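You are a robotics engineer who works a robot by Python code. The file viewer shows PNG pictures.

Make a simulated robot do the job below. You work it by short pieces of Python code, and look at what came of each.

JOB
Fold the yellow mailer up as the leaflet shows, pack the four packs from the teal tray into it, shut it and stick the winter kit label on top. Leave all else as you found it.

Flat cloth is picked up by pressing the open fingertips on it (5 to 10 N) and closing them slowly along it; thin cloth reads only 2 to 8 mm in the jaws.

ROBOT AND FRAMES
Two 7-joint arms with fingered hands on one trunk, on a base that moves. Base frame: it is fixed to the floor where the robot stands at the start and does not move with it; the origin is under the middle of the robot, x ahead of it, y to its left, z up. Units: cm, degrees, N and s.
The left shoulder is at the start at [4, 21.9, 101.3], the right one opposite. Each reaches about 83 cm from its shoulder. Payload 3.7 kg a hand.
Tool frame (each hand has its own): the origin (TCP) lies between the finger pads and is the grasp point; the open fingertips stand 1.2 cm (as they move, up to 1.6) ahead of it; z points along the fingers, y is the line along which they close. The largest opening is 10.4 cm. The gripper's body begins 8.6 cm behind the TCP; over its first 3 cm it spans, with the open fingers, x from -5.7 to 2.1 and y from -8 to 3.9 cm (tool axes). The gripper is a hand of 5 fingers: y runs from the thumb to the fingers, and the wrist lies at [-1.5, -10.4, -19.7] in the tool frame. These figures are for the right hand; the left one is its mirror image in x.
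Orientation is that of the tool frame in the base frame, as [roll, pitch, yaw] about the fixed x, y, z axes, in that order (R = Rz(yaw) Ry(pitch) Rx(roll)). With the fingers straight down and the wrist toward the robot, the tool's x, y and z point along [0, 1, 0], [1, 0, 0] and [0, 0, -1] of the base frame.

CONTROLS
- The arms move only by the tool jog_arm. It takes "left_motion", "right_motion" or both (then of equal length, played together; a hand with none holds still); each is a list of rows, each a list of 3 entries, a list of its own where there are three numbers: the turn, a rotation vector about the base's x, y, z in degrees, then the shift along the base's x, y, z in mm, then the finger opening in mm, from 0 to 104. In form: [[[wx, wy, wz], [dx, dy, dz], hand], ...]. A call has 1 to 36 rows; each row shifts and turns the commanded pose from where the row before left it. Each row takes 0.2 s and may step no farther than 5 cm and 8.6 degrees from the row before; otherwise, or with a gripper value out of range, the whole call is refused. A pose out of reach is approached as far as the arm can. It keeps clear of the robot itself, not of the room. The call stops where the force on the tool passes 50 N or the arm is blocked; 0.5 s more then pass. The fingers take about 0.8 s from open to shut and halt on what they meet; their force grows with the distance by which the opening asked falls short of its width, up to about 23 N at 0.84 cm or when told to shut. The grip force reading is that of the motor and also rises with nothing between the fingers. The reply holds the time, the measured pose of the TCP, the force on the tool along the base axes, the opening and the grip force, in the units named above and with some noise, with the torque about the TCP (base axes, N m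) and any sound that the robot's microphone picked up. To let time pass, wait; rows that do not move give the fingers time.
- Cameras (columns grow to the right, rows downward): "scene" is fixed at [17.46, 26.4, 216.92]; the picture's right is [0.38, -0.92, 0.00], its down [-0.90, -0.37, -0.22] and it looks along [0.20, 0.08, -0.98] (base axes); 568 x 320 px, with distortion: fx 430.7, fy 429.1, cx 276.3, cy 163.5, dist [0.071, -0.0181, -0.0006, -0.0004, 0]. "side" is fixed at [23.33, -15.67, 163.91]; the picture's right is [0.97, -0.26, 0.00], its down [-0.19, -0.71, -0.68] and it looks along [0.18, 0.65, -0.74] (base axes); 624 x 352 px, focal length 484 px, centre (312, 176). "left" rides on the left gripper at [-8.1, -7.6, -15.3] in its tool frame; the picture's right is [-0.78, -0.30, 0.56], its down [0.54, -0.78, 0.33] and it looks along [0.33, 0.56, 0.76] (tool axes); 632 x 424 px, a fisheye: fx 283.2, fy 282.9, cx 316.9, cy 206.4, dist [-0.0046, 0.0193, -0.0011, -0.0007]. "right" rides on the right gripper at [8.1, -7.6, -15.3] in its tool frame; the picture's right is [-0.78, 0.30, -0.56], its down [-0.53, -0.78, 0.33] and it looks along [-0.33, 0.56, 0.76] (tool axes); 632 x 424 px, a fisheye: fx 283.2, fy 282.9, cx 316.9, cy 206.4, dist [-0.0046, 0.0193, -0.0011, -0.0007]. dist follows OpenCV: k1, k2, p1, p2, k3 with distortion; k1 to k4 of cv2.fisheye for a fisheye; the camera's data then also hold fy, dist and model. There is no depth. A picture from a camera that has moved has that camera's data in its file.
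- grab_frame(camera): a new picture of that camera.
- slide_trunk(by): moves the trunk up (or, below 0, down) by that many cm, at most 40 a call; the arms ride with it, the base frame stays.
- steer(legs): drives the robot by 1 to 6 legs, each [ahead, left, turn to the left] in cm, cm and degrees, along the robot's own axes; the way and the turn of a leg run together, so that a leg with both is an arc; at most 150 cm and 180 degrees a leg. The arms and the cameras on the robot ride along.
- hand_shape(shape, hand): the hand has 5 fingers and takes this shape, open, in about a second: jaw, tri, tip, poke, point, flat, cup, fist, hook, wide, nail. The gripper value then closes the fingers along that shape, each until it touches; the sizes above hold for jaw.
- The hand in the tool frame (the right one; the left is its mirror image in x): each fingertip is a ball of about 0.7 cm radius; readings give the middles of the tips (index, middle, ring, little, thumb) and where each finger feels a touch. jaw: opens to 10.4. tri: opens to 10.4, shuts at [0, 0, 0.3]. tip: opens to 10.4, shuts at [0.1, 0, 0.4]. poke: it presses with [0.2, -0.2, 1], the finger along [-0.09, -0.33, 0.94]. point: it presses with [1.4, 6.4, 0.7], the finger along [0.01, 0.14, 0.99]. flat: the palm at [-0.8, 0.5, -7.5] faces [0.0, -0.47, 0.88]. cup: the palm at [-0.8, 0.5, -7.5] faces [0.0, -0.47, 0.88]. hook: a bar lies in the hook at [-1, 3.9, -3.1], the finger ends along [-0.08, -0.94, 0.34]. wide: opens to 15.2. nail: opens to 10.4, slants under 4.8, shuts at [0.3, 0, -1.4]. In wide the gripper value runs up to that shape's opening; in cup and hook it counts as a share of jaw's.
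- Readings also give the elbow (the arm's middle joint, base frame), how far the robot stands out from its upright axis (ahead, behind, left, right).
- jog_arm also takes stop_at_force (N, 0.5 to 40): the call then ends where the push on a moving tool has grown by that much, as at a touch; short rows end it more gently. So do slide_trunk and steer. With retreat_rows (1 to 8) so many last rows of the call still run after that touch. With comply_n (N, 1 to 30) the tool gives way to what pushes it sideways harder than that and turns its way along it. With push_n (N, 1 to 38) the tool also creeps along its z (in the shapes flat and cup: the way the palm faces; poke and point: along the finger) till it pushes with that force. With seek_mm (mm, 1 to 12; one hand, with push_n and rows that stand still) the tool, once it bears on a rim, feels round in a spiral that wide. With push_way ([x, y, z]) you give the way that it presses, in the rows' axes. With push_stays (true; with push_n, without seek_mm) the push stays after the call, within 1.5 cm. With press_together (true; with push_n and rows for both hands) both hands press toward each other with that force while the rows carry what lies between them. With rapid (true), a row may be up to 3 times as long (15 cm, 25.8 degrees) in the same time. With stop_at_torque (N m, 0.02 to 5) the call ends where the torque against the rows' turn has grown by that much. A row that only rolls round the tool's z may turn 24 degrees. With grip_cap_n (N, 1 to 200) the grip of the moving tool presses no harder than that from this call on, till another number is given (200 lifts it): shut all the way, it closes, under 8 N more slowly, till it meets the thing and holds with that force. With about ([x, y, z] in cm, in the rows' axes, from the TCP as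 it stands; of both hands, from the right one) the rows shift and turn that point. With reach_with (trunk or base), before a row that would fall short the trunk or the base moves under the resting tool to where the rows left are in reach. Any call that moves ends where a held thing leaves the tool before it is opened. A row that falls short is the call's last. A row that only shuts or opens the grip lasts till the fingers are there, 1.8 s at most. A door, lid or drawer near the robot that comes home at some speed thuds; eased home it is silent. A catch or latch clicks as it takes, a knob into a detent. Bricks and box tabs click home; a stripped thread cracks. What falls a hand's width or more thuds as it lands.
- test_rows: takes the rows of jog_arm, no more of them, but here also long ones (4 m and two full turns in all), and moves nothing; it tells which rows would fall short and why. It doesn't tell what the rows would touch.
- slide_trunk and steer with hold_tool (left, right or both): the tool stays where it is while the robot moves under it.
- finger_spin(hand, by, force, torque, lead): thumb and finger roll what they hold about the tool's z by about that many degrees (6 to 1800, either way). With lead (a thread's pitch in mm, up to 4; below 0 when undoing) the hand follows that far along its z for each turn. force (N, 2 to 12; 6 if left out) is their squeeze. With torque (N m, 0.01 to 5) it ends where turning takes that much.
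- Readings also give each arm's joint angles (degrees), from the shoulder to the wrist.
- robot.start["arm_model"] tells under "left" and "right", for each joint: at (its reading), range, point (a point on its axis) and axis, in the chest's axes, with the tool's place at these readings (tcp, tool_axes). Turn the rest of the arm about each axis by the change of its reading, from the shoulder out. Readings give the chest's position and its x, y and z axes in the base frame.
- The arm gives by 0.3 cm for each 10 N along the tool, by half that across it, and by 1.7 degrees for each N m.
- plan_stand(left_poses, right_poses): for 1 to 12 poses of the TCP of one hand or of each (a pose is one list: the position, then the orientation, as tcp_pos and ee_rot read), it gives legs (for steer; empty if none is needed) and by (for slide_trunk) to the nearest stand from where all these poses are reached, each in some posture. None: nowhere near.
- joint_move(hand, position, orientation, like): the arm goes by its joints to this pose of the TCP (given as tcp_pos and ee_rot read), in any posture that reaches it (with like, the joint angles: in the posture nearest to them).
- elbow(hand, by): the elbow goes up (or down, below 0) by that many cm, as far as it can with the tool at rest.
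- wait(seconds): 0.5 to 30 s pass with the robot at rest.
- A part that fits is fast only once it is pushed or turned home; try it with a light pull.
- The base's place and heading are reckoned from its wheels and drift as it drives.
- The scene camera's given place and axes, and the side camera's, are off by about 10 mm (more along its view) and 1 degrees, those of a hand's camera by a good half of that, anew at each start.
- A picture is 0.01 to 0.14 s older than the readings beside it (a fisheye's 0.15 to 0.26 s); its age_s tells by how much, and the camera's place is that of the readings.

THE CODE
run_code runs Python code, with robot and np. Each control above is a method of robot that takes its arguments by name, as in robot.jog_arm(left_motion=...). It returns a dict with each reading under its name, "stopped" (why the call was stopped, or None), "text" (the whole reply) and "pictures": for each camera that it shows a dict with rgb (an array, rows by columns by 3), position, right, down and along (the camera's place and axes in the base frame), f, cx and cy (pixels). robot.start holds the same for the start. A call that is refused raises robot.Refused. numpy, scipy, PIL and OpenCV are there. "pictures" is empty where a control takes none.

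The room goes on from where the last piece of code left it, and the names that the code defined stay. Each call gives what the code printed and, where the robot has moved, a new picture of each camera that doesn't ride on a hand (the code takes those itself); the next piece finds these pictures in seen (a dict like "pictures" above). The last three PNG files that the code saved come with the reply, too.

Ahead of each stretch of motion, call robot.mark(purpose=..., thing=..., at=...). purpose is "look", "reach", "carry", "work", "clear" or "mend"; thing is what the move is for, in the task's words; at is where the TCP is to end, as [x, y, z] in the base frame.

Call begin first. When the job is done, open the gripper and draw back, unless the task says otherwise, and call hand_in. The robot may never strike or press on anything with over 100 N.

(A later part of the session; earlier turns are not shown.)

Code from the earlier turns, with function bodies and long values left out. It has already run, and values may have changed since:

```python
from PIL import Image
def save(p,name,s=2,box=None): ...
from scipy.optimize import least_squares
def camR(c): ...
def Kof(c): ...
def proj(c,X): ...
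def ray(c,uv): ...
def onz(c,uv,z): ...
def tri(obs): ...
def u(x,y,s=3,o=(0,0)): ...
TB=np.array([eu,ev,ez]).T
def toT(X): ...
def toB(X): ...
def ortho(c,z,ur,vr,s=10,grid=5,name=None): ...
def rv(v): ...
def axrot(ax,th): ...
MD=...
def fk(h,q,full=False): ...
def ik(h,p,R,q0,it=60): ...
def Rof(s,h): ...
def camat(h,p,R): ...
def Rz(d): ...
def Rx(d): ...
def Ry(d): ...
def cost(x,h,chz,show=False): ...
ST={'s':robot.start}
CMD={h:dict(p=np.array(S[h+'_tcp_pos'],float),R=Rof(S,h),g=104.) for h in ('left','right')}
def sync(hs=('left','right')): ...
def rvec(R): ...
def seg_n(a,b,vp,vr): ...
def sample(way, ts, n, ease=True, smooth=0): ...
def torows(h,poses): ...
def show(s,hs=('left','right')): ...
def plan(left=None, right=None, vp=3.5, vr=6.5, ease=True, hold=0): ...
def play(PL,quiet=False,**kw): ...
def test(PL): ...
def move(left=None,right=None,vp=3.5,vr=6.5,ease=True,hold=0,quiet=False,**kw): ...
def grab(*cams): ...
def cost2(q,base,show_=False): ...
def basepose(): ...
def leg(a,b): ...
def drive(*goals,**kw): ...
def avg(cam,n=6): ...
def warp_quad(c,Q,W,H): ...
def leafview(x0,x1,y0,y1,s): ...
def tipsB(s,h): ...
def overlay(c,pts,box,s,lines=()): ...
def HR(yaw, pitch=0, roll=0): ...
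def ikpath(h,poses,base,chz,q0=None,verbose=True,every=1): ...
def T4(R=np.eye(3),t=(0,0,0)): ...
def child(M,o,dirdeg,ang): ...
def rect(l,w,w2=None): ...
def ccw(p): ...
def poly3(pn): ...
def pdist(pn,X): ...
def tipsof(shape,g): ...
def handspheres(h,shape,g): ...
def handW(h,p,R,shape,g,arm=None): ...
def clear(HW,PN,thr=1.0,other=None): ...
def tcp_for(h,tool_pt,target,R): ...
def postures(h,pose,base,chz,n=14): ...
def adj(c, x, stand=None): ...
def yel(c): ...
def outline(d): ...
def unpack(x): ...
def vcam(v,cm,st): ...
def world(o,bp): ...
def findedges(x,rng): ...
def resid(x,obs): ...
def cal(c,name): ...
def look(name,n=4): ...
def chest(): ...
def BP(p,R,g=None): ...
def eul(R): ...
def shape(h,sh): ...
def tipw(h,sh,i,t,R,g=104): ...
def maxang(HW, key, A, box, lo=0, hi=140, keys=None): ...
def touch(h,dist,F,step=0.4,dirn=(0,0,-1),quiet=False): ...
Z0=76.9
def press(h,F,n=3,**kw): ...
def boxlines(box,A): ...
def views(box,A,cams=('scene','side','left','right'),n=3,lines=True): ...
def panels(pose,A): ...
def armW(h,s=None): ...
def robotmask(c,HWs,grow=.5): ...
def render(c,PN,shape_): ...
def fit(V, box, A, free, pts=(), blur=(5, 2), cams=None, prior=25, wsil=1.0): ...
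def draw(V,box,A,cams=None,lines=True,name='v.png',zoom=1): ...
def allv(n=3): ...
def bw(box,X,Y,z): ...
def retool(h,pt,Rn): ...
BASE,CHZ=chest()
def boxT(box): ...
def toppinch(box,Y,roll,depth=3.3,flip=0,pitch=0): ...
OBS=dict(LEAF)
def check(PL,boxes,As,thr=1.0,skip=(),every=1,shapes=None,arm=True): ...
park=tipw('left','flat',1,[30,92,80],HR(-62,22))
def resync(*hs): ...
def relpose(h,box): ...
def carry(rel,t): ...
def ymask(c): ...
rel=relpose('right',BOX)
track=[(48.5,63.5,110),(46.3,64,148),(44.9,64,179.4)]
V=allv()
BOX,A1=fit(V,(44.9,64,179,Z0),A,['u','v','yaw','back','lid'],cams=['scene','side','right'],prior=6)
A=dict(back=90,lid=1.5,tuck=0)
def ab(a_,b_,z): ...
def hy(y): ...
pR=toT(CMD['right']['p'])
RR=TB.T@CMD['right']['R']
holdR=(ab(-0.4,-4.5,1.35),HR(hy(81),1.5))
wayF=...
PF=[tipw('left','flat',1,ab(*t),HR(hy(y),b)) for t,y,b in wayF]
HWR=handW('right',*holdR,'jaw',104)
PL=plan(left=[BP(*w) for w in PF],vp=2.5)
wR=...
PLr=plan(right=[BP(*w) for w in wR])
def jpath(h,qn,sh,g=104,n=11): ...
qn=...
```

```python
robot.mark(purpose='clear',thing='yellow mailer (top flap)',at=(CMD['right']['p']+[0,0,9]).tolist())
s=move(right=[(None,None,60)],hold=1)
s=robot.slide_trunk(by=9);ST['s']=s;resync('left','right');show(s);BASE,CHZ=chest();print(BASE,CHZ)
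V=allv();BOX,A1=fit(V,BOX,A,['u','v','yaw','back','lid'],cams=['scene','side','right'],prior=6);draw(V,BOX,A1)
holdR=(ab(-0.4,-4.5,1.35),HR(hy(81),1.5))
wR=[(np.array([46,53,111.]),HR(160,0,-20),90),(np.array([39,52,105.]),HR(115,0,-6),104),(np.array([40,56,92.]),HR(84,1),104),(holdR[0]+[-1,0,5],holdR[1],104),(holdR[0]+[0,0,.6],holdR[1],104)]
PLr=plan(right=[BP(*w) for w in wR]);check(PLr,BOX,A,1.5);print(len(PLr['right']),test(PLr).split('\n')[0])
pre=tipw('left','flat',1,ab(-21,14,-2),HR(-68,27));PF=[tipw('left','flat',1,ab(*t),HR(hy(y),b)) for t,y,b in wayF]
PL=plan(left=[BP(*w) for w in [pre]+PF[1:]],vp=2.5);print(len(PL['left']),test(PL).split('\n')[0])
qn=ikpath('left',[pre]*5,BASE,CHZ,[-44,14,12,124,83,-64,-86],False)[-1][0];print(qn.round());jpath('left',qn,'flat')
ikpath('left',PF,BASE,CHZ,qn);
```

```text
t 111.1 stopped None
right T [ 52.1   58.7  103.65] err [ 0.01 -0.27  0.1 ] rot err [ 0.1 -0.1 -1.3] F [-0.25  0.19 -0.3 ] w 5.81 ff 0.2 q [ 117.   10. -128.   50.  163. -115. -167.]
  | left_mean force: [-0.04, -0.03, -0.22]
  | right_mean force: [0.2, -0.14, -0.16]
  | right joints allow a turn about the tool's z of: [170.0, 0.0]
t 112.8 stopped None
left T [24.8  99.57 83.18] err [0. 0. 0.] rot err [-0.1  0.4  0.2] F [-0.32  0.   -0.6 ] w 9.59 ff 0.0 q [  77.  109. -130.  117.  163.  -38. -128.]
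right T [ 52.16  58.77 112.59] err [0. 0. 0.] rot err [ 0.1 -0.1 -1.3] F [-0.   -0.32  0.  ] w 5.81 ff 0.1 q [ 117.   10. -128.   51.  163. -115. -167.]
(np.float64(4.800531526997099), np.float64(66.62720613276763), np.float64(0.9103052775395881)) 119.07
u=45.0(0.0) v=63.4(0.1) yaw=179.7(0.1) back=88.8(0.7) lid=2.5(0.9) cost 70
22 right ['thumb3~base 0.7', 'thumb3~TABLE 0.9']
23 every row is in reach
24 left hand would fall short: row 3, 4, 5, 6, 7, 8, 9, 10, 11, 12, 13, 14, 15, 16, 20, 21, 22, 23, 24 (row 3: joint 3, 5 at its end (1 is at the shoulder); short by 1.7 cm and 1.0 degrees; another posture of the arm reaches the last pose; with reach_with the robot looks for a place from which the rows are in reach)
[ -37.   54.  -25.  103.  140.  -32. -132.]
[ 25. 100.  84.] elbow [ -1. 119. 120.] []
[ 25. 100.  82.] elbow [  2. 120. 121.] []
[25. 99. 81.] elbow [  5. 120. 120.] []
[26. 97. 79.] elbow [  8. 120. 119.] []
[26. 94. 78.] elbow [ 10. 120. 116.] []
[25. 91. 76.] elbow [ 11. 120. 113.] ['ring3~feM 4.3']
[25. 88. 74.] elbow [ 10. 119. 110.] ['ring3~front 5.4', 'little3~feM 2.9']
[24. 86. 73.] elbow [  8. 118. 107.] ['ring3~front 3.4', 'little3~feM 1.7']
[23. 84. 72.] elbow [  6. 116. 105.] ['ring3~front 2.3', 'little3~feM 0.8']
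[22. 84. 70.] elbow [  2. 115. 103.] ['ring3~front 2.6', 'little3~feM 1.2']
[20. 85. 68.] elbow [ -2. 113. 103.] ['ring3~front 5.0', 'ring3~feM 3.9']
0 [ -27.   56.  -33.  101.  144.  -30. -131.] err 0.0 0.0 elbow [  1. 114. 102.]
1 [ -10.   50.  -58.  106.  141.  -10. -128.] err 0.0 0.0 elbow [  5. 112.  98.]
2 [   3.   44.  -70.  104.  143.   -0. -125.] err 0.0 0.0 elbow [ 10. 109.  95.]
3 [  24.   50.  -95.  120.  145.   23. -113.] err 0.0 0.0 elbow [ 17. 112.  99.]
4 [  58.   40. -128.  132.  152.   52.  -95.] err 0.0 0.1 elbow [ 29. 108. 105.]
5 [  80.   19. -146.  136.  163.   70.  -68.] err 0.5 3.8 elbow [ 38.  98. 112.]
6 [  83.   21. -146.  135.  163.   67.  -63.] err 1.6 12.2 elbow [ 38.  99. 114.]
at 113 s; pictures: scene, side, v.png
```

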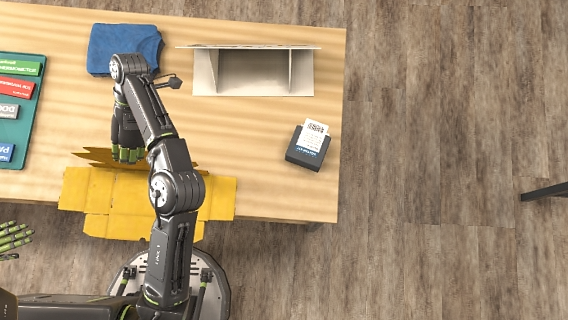

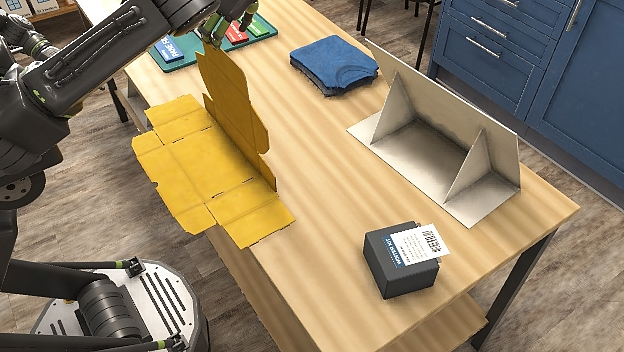

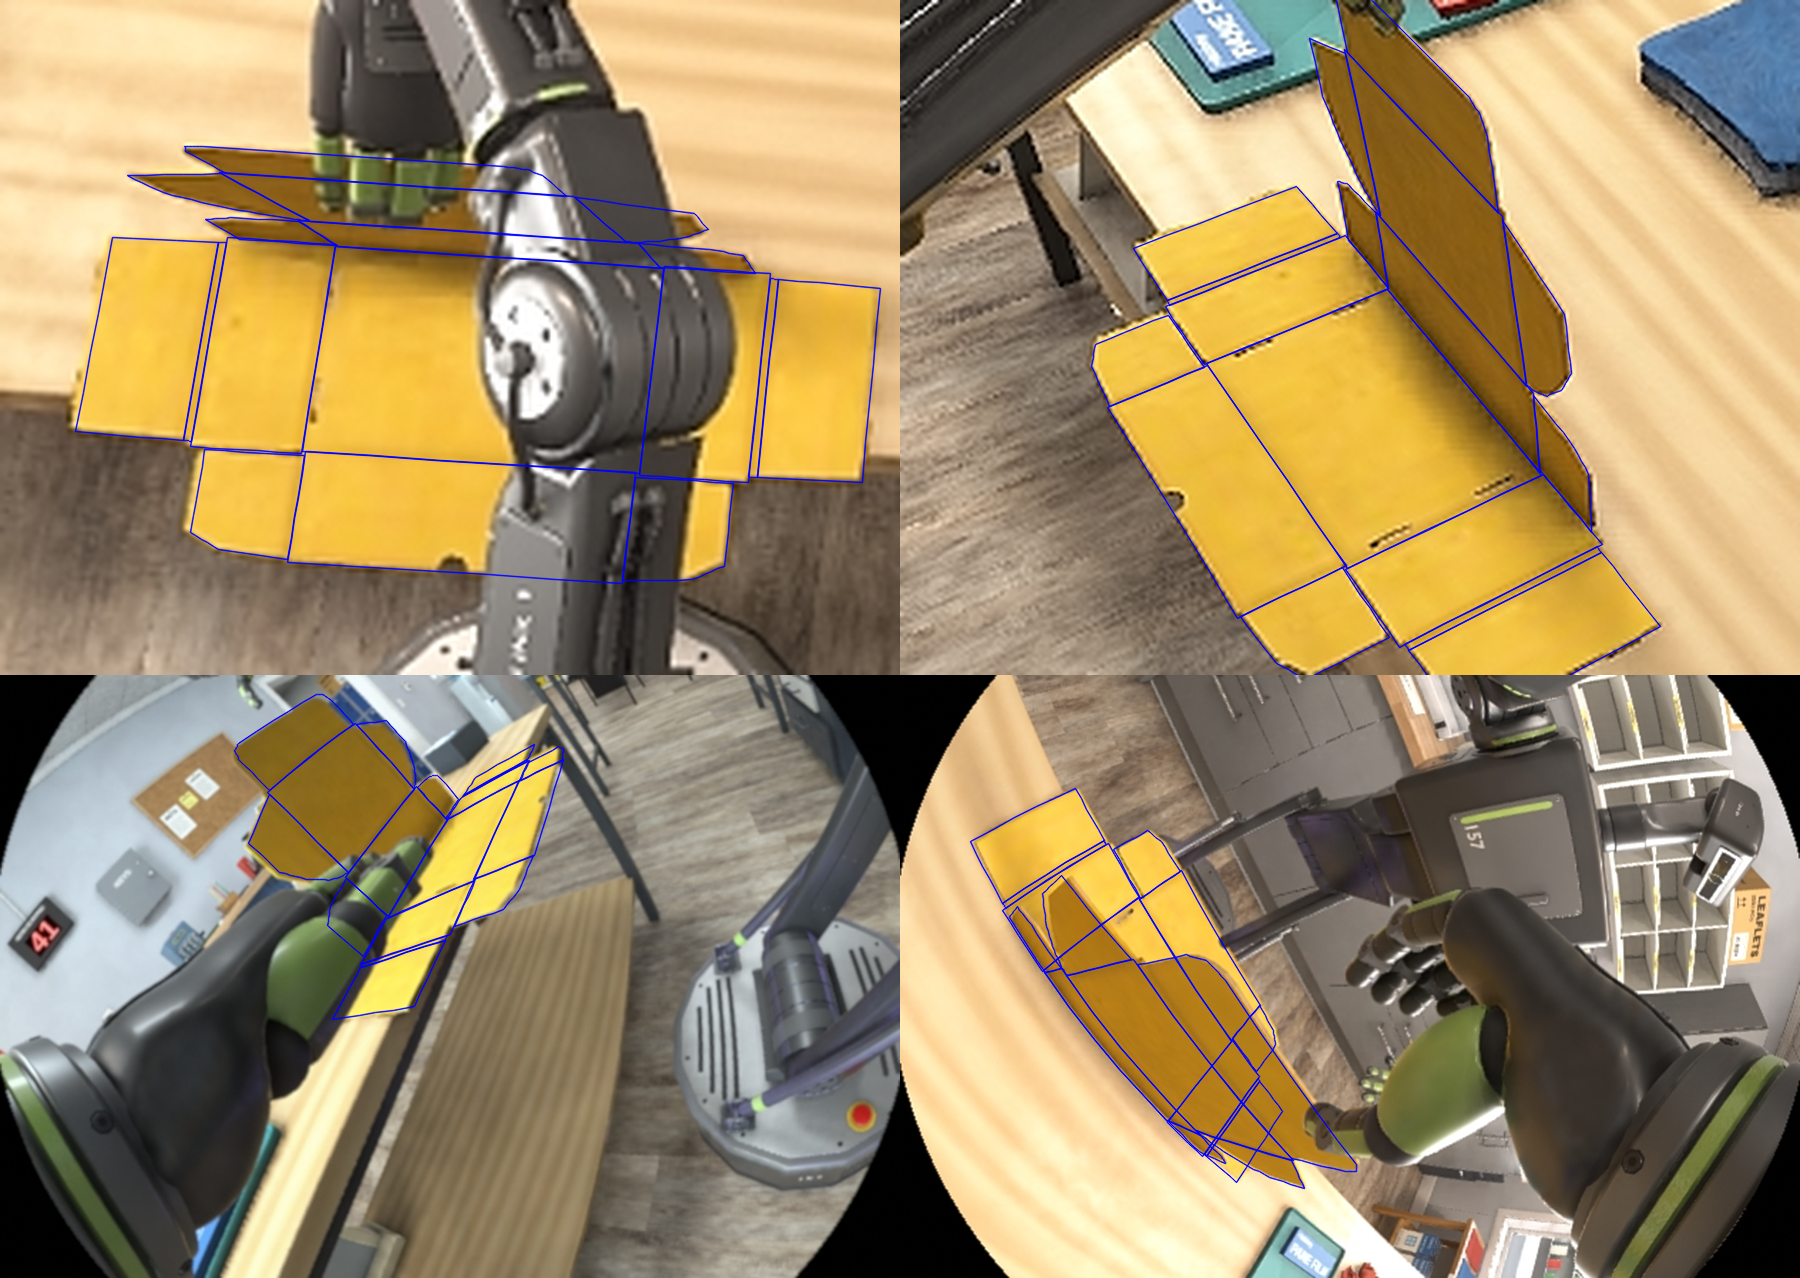

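```python
def ikpath(h,poses,base,chz,q0=None,verbose=True,every=1):
    Rb=Rz(base[2]);o=np.array([base[0],base[1],chz]);q=np.array(MD[h]['at'] if q0 is None else q0,float);out=[]
    mid=MD[h]['rng'].mean(1);half=np.ptp(MD[h]['rng'],axis=1)/2;sg=1 if h=='left' else -1
    for i,(p,R) in enumerate(poses):
        pl=Rb.T@(np.array(p)-o);Rl=Rb.T@R;qp=q.copy()
        def f(x):
            pc,Rc,pts,_=fk(h,x,True)
            return np.r_[(pc-pl)*3,rvec(Rl@Rc.T)*60,(x-qp)/60,np.maximum(0,np.abs(x-mid)-half+15)/30]
        r_=least_squares(f,np.clip(q,MD[h]['rng'][:,0]+1.1,MD[h]['rng'][:,1]-1.1),bounds=(MD[h]['rng'][:,0]+1,MD[h]['rng'][:,1]-1),xtol=1e-4,ftol=1e-4)
        q=r_.x;pc,Rc,pts,_=fk(h,q,True);e=(np.linalg.norm(pc-pl),np.degrees(np.linalg.norm(rvec(Rl@Rc.T))))
        out.append((q.copy(),e,pts@Rb.T+o))
        if verbose and i%every==0: print(i,q.round(),'err %.1f %.1f'%e,'elbow',(Rb@pts[3]+o).round())
    return out
for t,y in (((-21,14,-2),-68),((-23,24,-1),-68),((-24,18,-2),-75)):
    pre=tipw('left','flat',1,ab(*t),HR(y,27))
    qn=ikpath('left',[pre]*3,BASE,CHZ,[-35,20,0,105,90,-55,-90],False)[-1][0];print(t,qn.round());jpath('left',qn,'flat',n=9)
    PL=plan(left=[BP(*w) for w in [pre]+PF[1:]],vp=2.5);ps=[(toT(p),TB.T@R) for p,R,g in PL['left']];i0=np.argmin([np.linalg.norm(p-pre[0]) for p,R in ps]);ikpath('left',ps[i0:],BASE,CHZ,qn,every=3)
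```

```text
(-21, 14, -2) [ -43.   22.    8.  103.   98.  -62. -110.]
[ 25. 100.  84.] elbow [ -1. 119. 120.] []
[26. 98. 83.] elbow [  5. 120. 120.] []
[27. 93. 81.] elbow [ 10. 120. 117.] []
[27. 87. 80.] elbow [ 13. 119. 112.] []
[28. 81. 79.] elbow [ 13. 117. 106.] []
[28. 77. 78.] elbow [ 10. 114. 100.] ['thumb1~feM 5.7']
[28. 76. 77.] elbow [  4. 110.  96.] ['thumb1~feM 4.3']
[26. 79. 73.] elbow [ -3. 105.  95.] ['little3~front 2.9', 'palm~feM 2.8']
[20. 85. 68.] elbow [-10. 100.  97.] ['ring3~front 5.0', 'ring3~feM 3.9']
0 [ -44.   23.    8.  104.   98.  -62. -109.] err 0.0 0.0 elbow [-10. 101.  97.]
3 [ -39.   18.   -1.  106.   88.  -57. -103.] err 0.0 0.0 elbow [-9. 98. 94.]
6 [-33.  11.  -9. 105.  76. -52. -95.] err 0.0 0.0 elbow [-7. 94. 92.]
9 [-35.   5. -10. 117.  56. -54. -77.] err 0.0 0.0 elbow [-8. 90. 92.]
12 [-37. -10. -15. 135.  20. -68. -52.] err 0.0 0.0 elbow [-9. 82. 93.]
15 [-25. -11. -27. 135.  -5. -82. -27.] err 0.0 0.0 elbow [-3. 81. 90.]
(-23, 24, -1) [ -45.   27.   20.   94.  108.  -75. -117.]
[ 25. 100.  84.] elbow [ -1. 119. 120.] []
[27. 98. 83.] elbow [  5. 120. 120.] []
[29. 95. 82.] elbow [ 10. 120. 117.] []
[30. 90. 81.] elbow [ 13. 119. 113.] []
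[31. 85. 80.] elbow [ 13. 117. 107.] []
[31. 83. 79.] elbow [ 10. 115. 101.] []
[30. 84. 77.] elbow [  4. 111.  98.] []
[27. 88. 73.] elbow [ -3. 108.  96.] ['middle3~front 6.0', 'ring3~feM 3.4']
[18. 95. 69.] elbow [-10. 103.  98.] []
0 [ -45.   27.   20.   95.  108.  -75. -116.] err 0.0 0.0 elbow [-10. 103.  98.]
3 [ -43.   22.   13.  101.  100.  -68. -111.] err 0.0 0.0 elbow [-10. 101.  97.]
6 [ -40.   17.    4.  105.   90.  -61. -104.] err 0.0 0.0 elbow [-10.  98.  95.]
9 [-35.  11.  -4. 106.  78. -56. -98.] err 0.0 0.0 elbow [-8. 94. 93.]
12 [-33.   4.  -9. 110.  64. -54. -86.] err 0.0 0.0 elbow [-7. 90. 92.]
15 [-38.  -7. -10. 131.  32. -65. -63.] err 0.0 0.0 elbow [-9. 84. 93.]
18 [-29. -12. -25. 136.  -1. -78. -33.] err 0.0 0.0 elbow [-5. 81. 91.]
(-24, 18, -2) [ -43.   27.   11.   98.  103.  -72. -115.]
[ 25. 100.  84.] elbow [ -1. 119. 120.] []
[26. 98. 83.] elbow [  5. 120. 120.] []
[27. 94. 82.] elbow [ 10. 120. 117.] []
[28. 89. 80.] elbow [ 13. 119. 113.] []
[28. 84. 79.] elbow [ 13. 117. 107.] []
[28. 81. 78.] elbow [ 10. 115. 101.] []
[28. 81. 76.] elbow [  5. 111.  97.] ['palm~feM 5.2']
[25. 84. 72.] elbow [ -2. 107.  96.] ['ring3~front 3.3', 'little3~feM 2.1']
[18. 90. 68.] elbow [ -9. 103.  97.] []
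0 [ -43.   28.   12.   99.  103.  -71. -114.] err 0.0 0.0 elbow [-10. 103.  98.]
3 [ -40.   22.    5.  103.   95.  -64. -108.] err 0.0 0.0 elbow [ -9. 100.  96.]
6 [ -37.   15.   -3.  106.   84.  -57. -100.] err 0.0 0.0 elbow [-9. 96. 93.]
9 [-31.   7. -10. 104.  72. -52. -93.] err 0.0 0.0 elbow [-6. 92. 91.]
12 [-37.  -0. -10. 125.  45. -59. -69.] err 0.0 0.0 elbow [-9. 88. 93.]
15 [-34. -12. -20. 137.   7. -72. -42.] err 0.0 0.0 elbow [-7. 81. 93.]
at 113 s; pictures: none, as the robot has not moved
```

```python
robot.mark(purpose='reach',thing='yellow mailer (hold its floor down)',at=toB(holdR[0]).tolist())
s=play(PLr)
s=press('right',22,n=4)
pre=tipw('left','flat',1,ab(-23,24,-1),HR(-68,27));qn=ikpath('left',[pre]*3,BASE,CHZ,[-42,36,5,95,112,-62,-118],False)[-1][0];print(qn)
robot.mark(purpose='reach',thing='yellow mailer (under its front wall)',at=toB(PF[2][0]).tolist())
def jmove(h,w,qn):
    s=robot.joint_move(hand=h,position=toB(w[0]).tolist(),orientation=eul(TB@w[1]),like=list(map(float,qn)));ST['s']=s;CMD[h].update(p=toB(w[0]),R=TB@w[1]);show(s);return s
s=jmove('left',pre,qn)
V=allv();BOX,A1=fit(V,BOX,A,['u','v','yaw','back','lid'],cams=['scene','side','right'],prior=6);draw(V,BOX,A1)
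PF=[tipw('left','flat',1,ab(*t),HR(hy(y),b)) for t,y,b in wayF]
PL=plan(left=[BP(*w) for w in PF[1:]],vp=2.5);print(len(PL['left']),test(PL).split('\n')[0])
```

```text
t 117.7 stopped None
right T [44.51 58.63 79.01] err [-0.07 -0.23  0.16] rot err [-1.1 -0.1 -1. ] F [-0.41  0.03  0.7 ] w 9.78 ff 0.0 q [  84.   40. -123.  104.   90.  -20.  -22.]
  | right joints allow a turn about the tool's z of: [0.0, 0.0]
t 119.0 stopped None
right T [44.58 58.87 78.22] err [ 0.    0.01 -0.63] rot err [ 0.7 -0.4 -0.9] F [-2.52 -2.41 19.7 ] w 9.66 ff 0.0 q [  82.   40. -122.  103.   92.  -18.  -25.]
  | left_mean force: [-0.33, 0.1, 0.16]
  | right_mean force: [-0.5, -2.39, 11.16]
  | right_still pressing with: 22
  | right_touch: [-, [-0.77, 6.0, 1.11], -, -, [-0.11, -6.07, 0.75]]
  | right joints allow a turn about the tool's z of: [0.0, 0.0]
[ -48.12   36.18   12.4    94.35  117.73  -65.8  -120.77]
t 124.6 stopped None
left T [17.98 95.07 69.26] err [ 0.03  0.01 -0.03] rot err [-0.  -0.3 -0.1] F [-0.16 -0.16  0.  ] w 9.59 ff 0.0 q [ -48.   36.   13.   94.  117.  -66. -121.]
right T [44.58 59.07 78.12] err [-0.01  0.19 -0.1 ] rot err [ 0.6 -0.6 -1.1] F [-1.19 -1.92 22.9 ] w 9.51 ff 0.1 q [  83.   40. -123.  102.   92.  -17.  -25.]
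  | right_still pressing with: 22
  | right_touch: [-, [-0.79, 6.3, 1.08], -, -, [0.24, -6.67, 0.64]]
u=44.8(0.0) v=63.6(0.1) yaw=180.0(0.1) back=88.2(0.6) lid=3.2(0.8) cost 254
20 every row is in reach
at 131 s; pictures: scene, side, v.png
```

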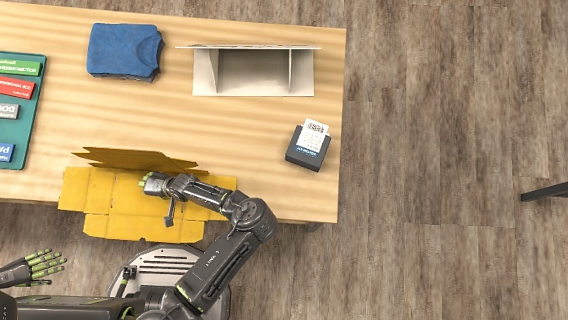

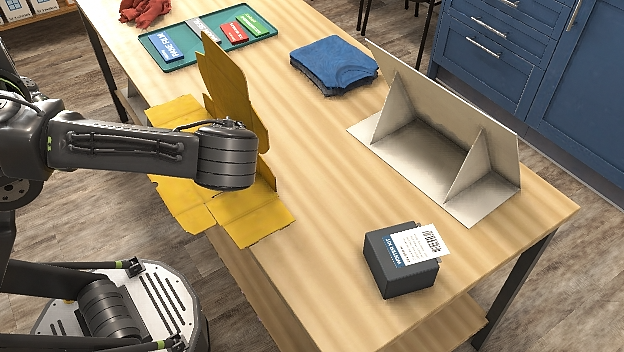

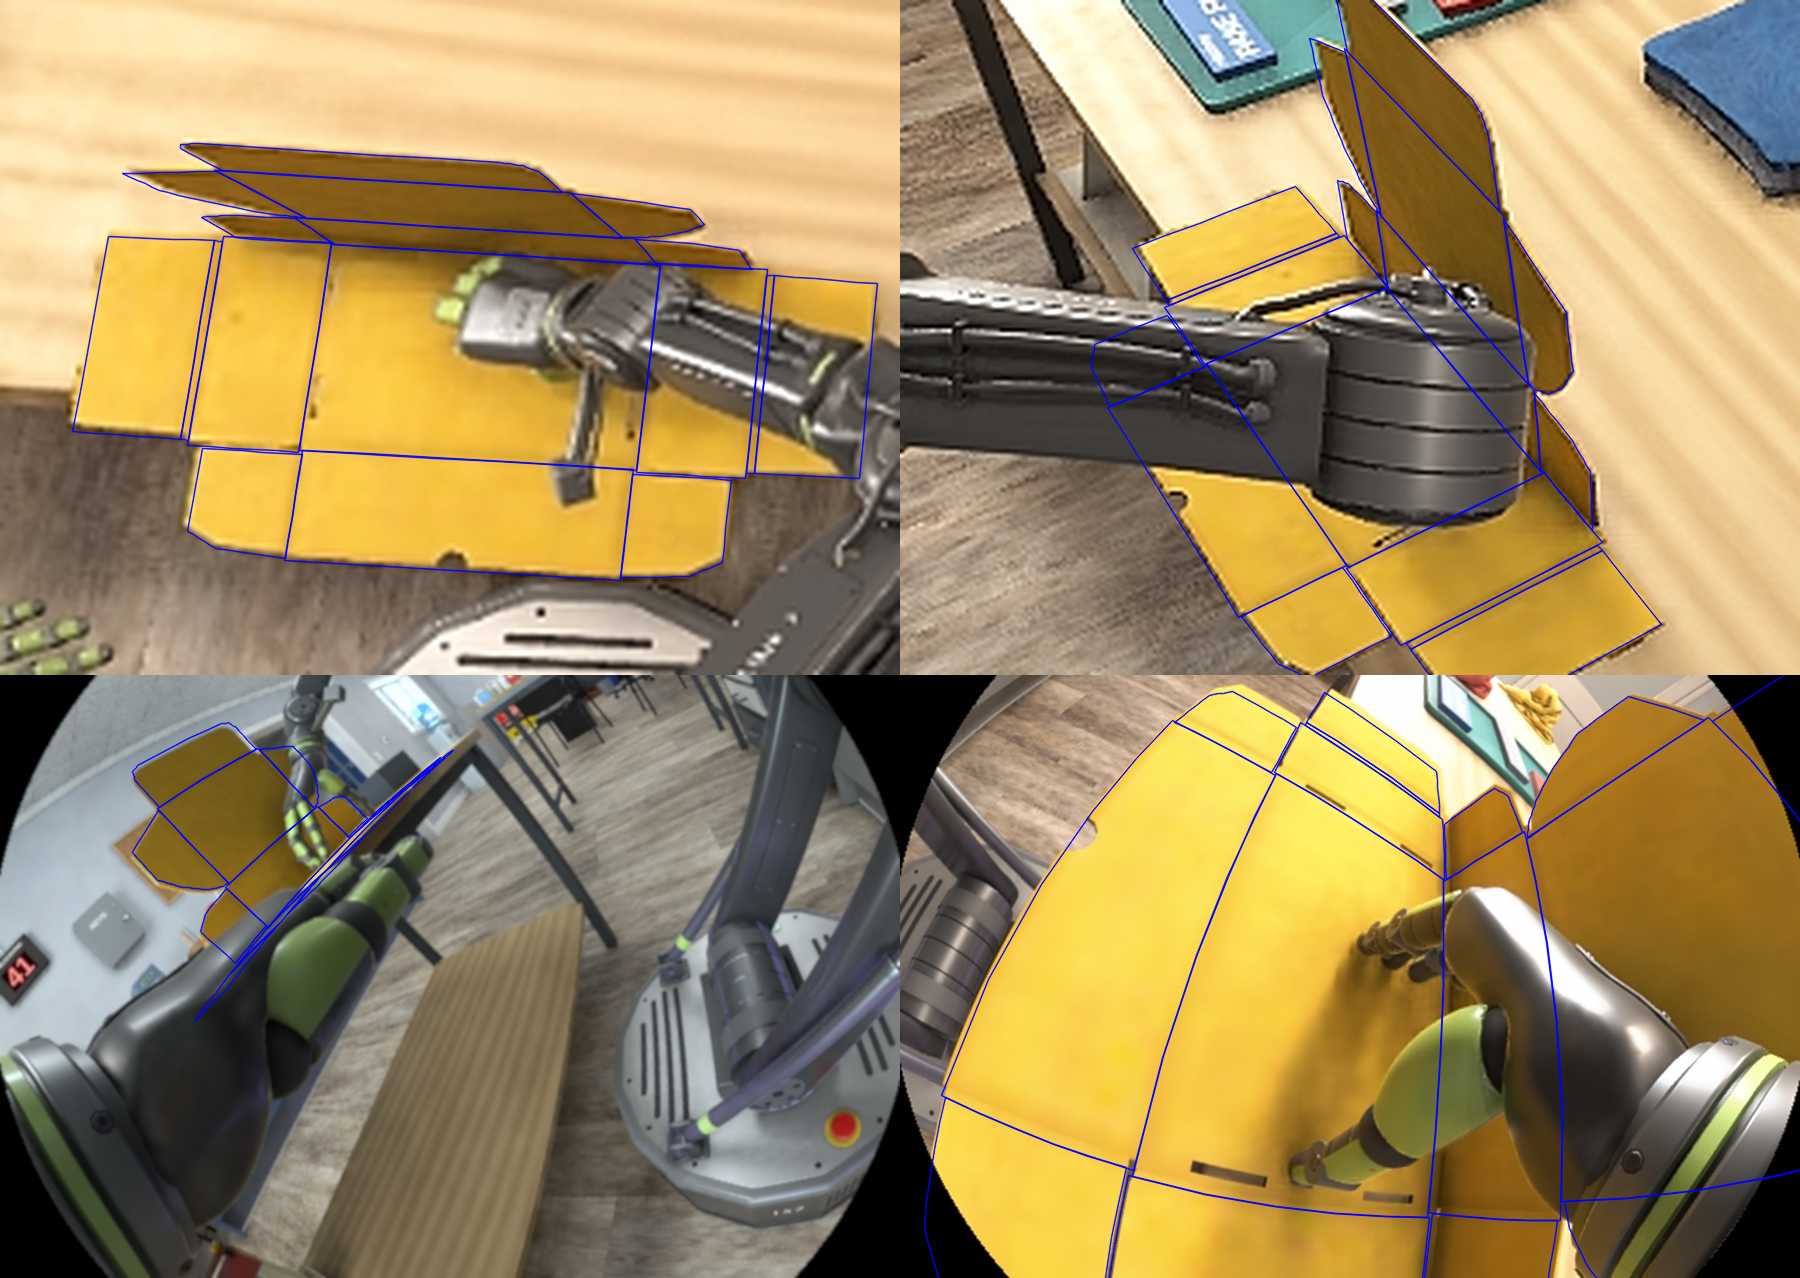

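```python
wayF[-1]=((-5.8,-2,6.2),-40,0);PF=[tipw('left','flat',1,ab(*t),HR(hy(y),b)) for t,y,b in wayF]
print(maxang(handW('left',*PF[-1],'flat',104),'front',A,BOX,keys=['front']))
s=move(left=[BP(*w) for w in PF[1:3]],vp=3,quiet=True)
robot.mark(purpose='work',thing='yellow mailer: raise the front wall',at=toB(PF[-1][0]).tolist())
s=move(left=[BP(*w) for w in PF[3:]],vp=1.6,hold=2)
V=allv(2);BOX,A1=fit(V,BOX,{**A,'front':116},['u','v','yaw','front','feM','feP'],cams=['scene','side','right'],prior=10);draw(V,BOX,A1)
```

```text
(np.float64(119.0), 'ring3~front')
t 139.5 stopped None
left T [30.18 67.52 81.33] err [-0.03 -0.11  0.22] rot err [ 0.  -0.5  0. ] F [-3.   0.5  0.9] w 9.59 ff 0.1 q [-20.  -0. -33. 136.  -4. -82. -14.]
  | left_mean force: [-2.78, -0.29, 1.54]
  | left_touch: [-, [1.44, 11.14, -1.6], [3.36, 9.69, -1.95], -, -]
  | right_mean force: [-0.51, 1.69, 23.23]
  | right_still pressing with: 22
  | right_touch: [-, [-0.77, 6.24, 1.11], -, -, [0.42, -6.6, 0.68]]
  | left joints allow a turn about the tool's z of: [270.0, 0.0]
u=45.0(0.0) v=63.4(0.1) yaw=179.4(0.1) front=116.0(16.7) feM=0.0(16.7) feP=0.0(16.7) cost 177
at 143 s; pictures: scene, side, v.png
```

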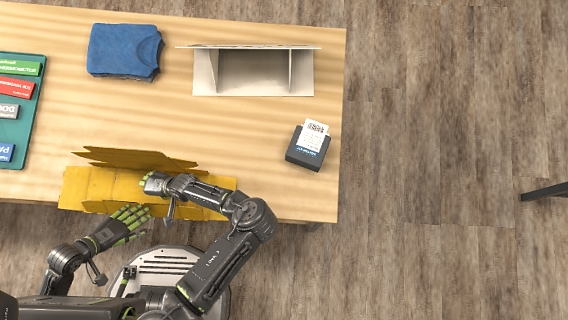

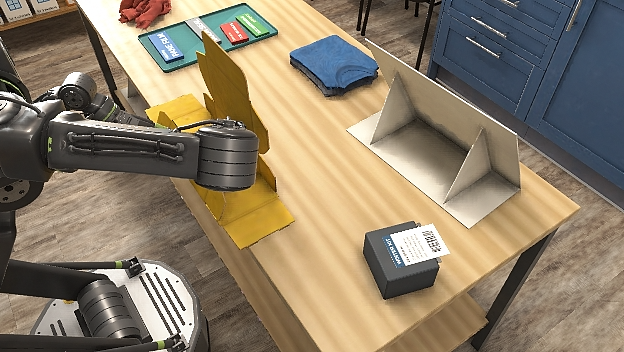

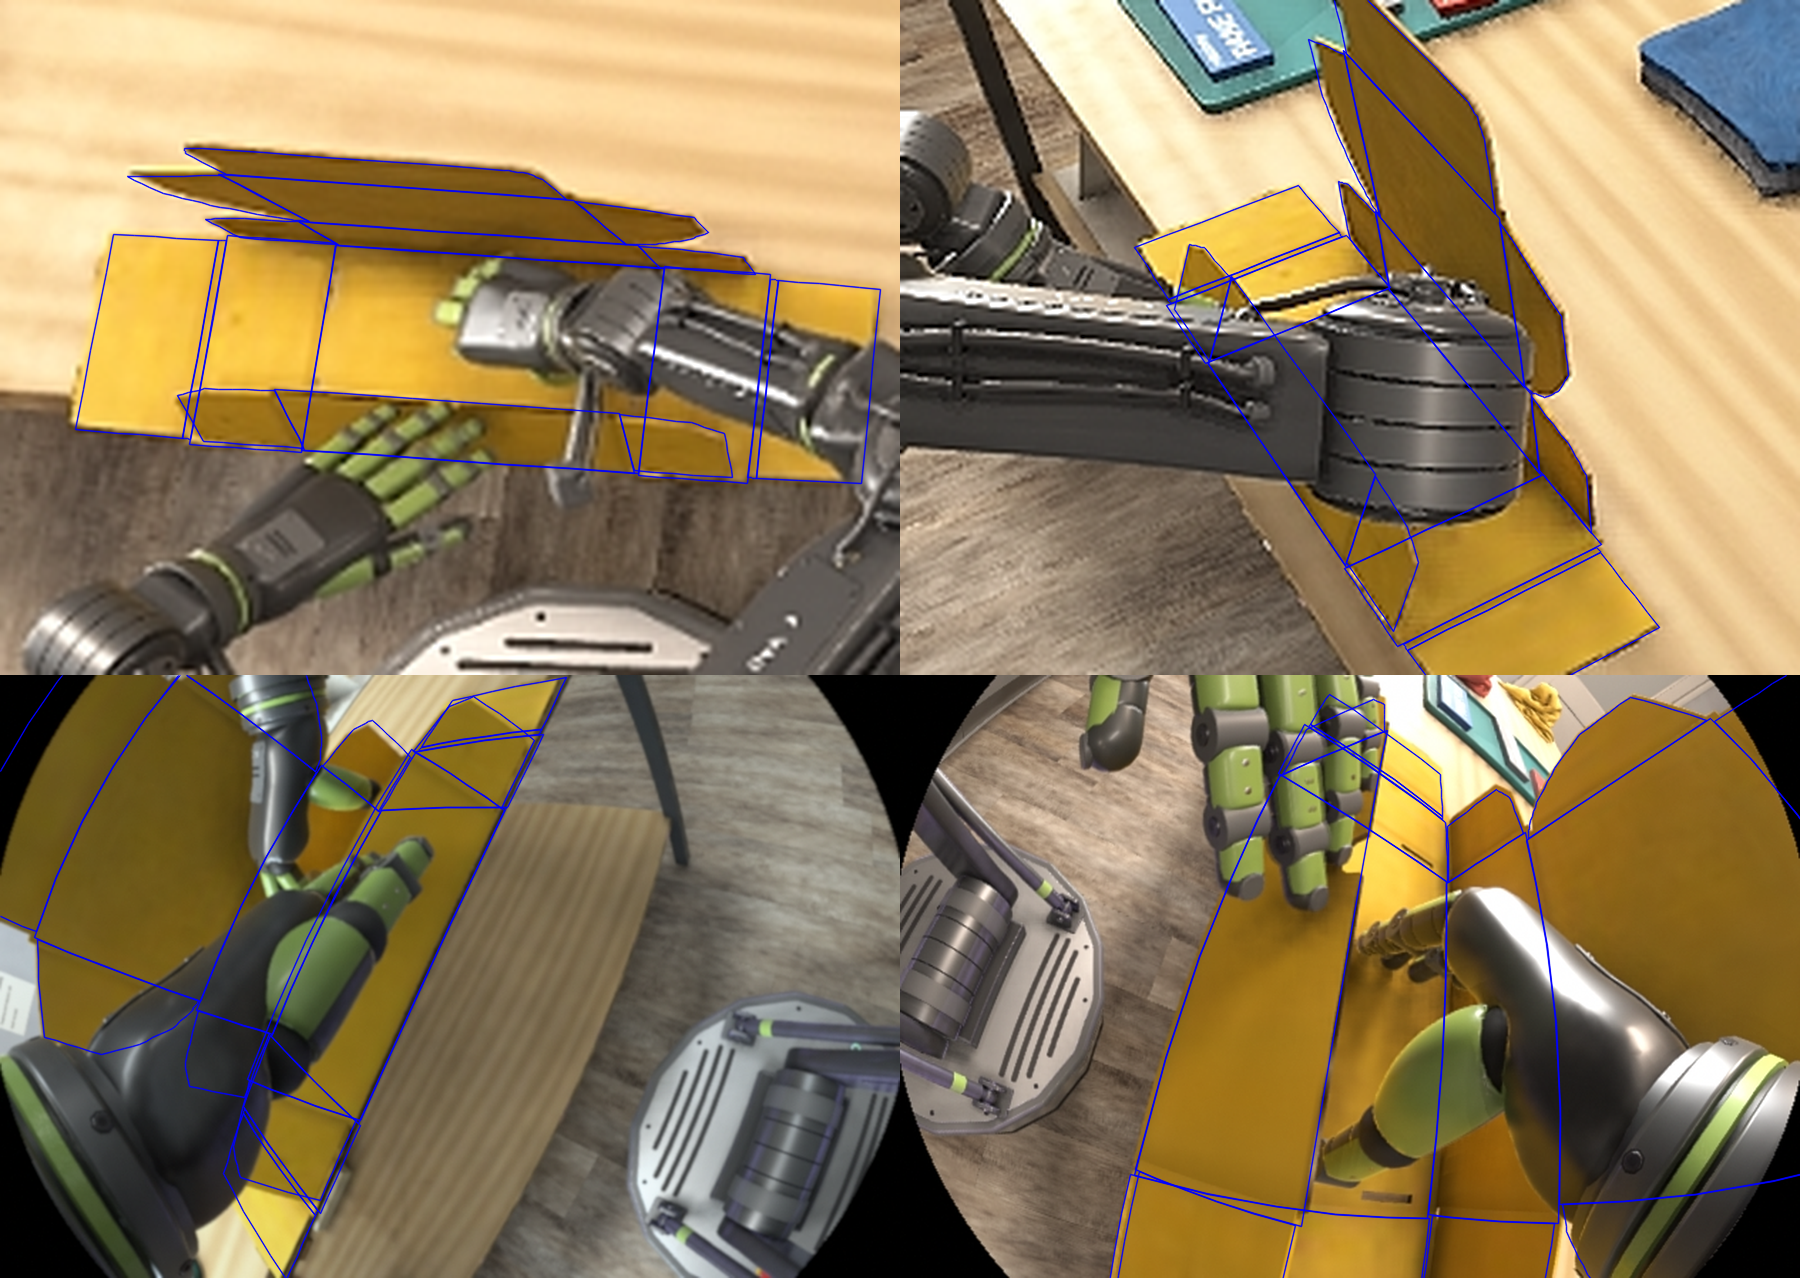

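```python
A.update(front=90,back=89.5,lid=1.5)
def seat(h,sh,g,w,key,Aa,box=None,keys=None,gap=0.0):
    # slide the hand along the panel's outer normal until it just touches that panel
    PN=panels(box or BOX,Aa);n=-PN[key][0][:3,2];p,R=w;keys=keys or [key]
    for t in np.arange(5,-3,-.05):
        X,r,N=handW(h,p+n*t,R,sh,g);ds=np.min([pdist(PN[k],X) for k in keys],0)-r
        if ds.min()<gap: return (p+n*t,R),N[ds.argmin()],t
    return (p,R),'none',0
def earpath(h,which,spec,z=4.2):
    sg=1 if h=='left' else -1;key=('fe' if which=='f' else 'be')+('M' if sg>0 else 'P');e=-1 if which=='f' else 1;out=[]
    for phi,r,yaw,pit,gap in spec:
        f=np.radians(phi);t=ab(e*(7.6-r*np.sin(f)+.9*np.cos(f)),sg*(11.85+r*np.cos(f)+.9*np.sin(f)),z)
        Aa={**A,key:phi};w,who,tt=seat(h,'flat',104,tipw(h,'flat',1,t,HR(hy(-sg*yaw),pit)),key,Aa,gap=gap)
        print(key,phi,who,round(tt,1),clear(handW(h,*w,'flat',104),{k:v for k,v in panels(BOX,Aa).items() if k!=key},1.0,armW('right' if h=='left' else 'left')));out.append(w)
    return out
FE=[(0,3.8,52,12,1.2),(30,4.3,60,12,0),(60,4.8,72,12,0),(90,5.2,84,12,0),(118,5.4,92,12,0)]
BE=[(0,3.8,92,14,1.0),(25,4.8,98,14,0),(55,5.4,98,14,0),(88,5.4,88,14,0),(118,5.3,78,14,0)]
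wF=earpath('left','f',FE);A['feM']=90;wB=earpath('left','b',BE);A['feM']=0
def tl(h,a_,b_,z,yaw,pit): sg=1 if h=='left' else -1;return tipw(h,'flat',1,ab(a_,sg*b_,z),HR(hy(-sg*yaw),pit))
w0=[tl('left',-10.5,0,6,42,5),tl('left',-11,9,5,48,10)]
w1=[tl('left',-1.5,15.5,4.2,90,13),tl('left',3,21.5,4.2,90,14),tl('left',10.8,21.5,4.2,92,14)]
PL=plan(left=[BP(*w) for w in w0+wF+w1+wB],vp=2.2);print(len(PL['left']),test(PL).split('\n')[0])
```

```text
feM 0 ring3 2.4 []
feM 30 ring3 0.2 []
feM 60 middle3 -0.1 []
feM 90 middle3 -0.1 []
feM 118 middle3 -0.1 []
beM 0 index2 3.0 []
beM 25 index3 0.9 []
beM 55 middle3 -0.1 []
beM 88 middle3 -0.1 []
beM 118 middle3 -0.1 ['index3~feM -0.2']
38 every row is in reach
at 145 s; pictures: scene, side
```

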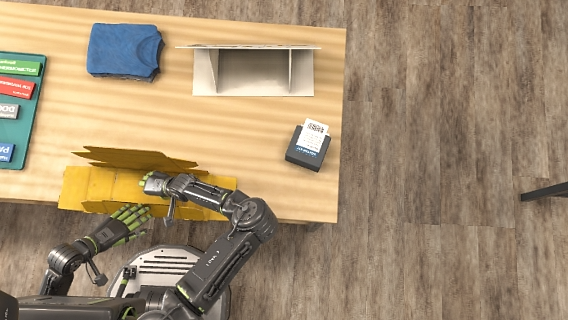

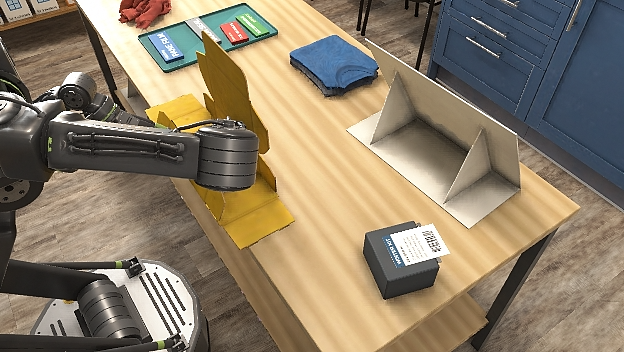

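```python
robot.mark(purpose='reach',thing='yellow mailer: left front ear',at=toB(wF[0][0]).tolist())
s=move(left=[BP(*w) for w in w0+wF[:1]],vp=2.8)
V=allv(2);draw(V,BOX,A)
```

```text
t 148.3 stopped None
left T [27.41 86.38 76.83] err [-0.05 -0.09 -0.11] rot err [ 0.2 -0.1  0.3] F [0.89 0.75 0.5 ] w 9.59 ff 0.2 q [-38.  65. -16. 130.  48. -19. -17.]
  | right_still pressing with: 22
  | right_touch: [-, [-0.84, 6.1, 1.16], -, -, [0.3, -6.67, 0.69]]
  | left joints allow a turn about the tool's z of: [10.0, -70.0]
at 152 s; pictures: scene, side, v.png
```

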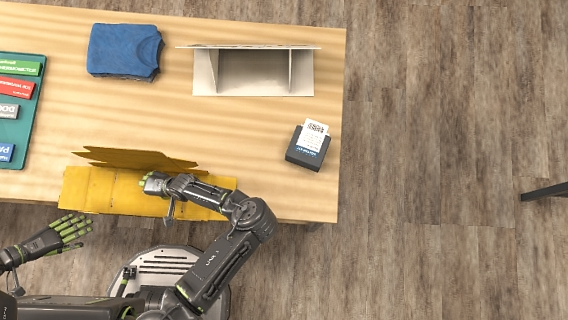

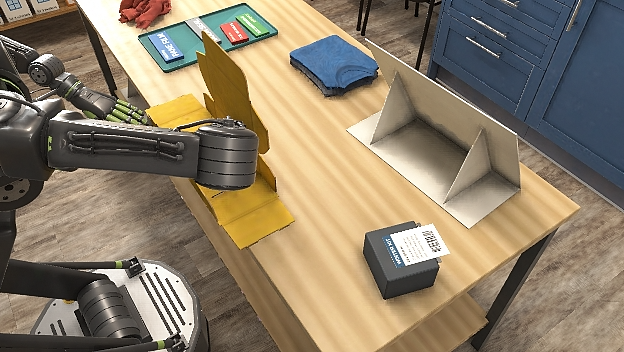

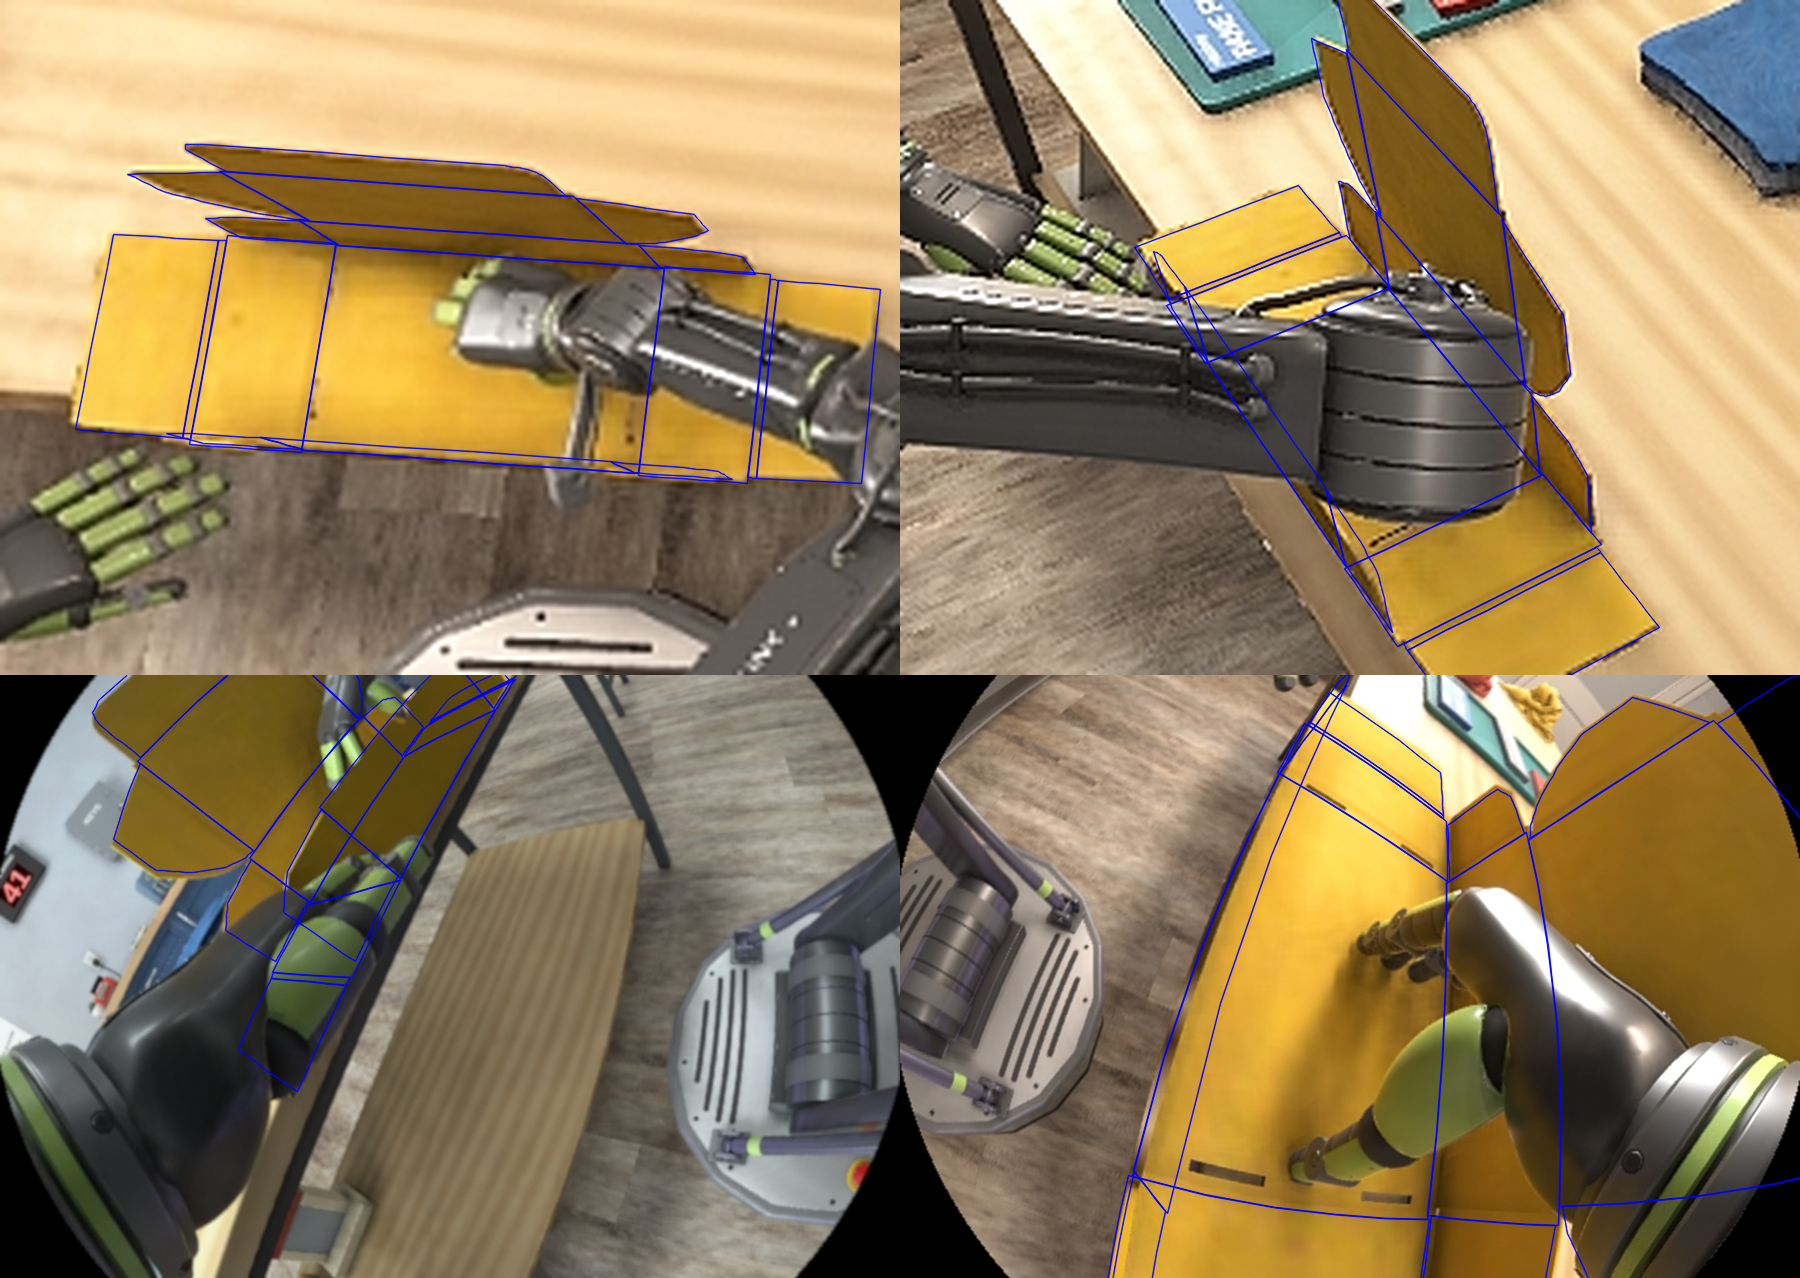

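```python
def zoomv(c,box,s,As=(),keys=None,bx=None):
    ls=[]
    for Aa in As: ls+=[np.vstack([toB(poly3(p)),toB(poly3(p))[:1]]) for k,p in panels(bx or BOX,Aa).items() if keys is None or k in keys]
    return overlay(c,[],box,s,ls)
a1=zoomv(V['right'],(130,0,400,424),2.5);a2=zoomv(V['right'],(130,0,400,424),2.5,[{**A,'front':f} for f in (80,85,90)],['front'])
Image.fromarray(np.hstack([a1,a2])).save('a.png')
a1=zoomv(V['side'],(180,165,260,245),10);a2=zoomv(V['side'],(180,165,260,245),10,[{**A,'front':f} for f in (80,85,90)],['front','feP'])
Image.fromarray(np.hstack([a1,a2])).save('b.png')
```

```text
at 152 s; pictures: a.png, b.png
```

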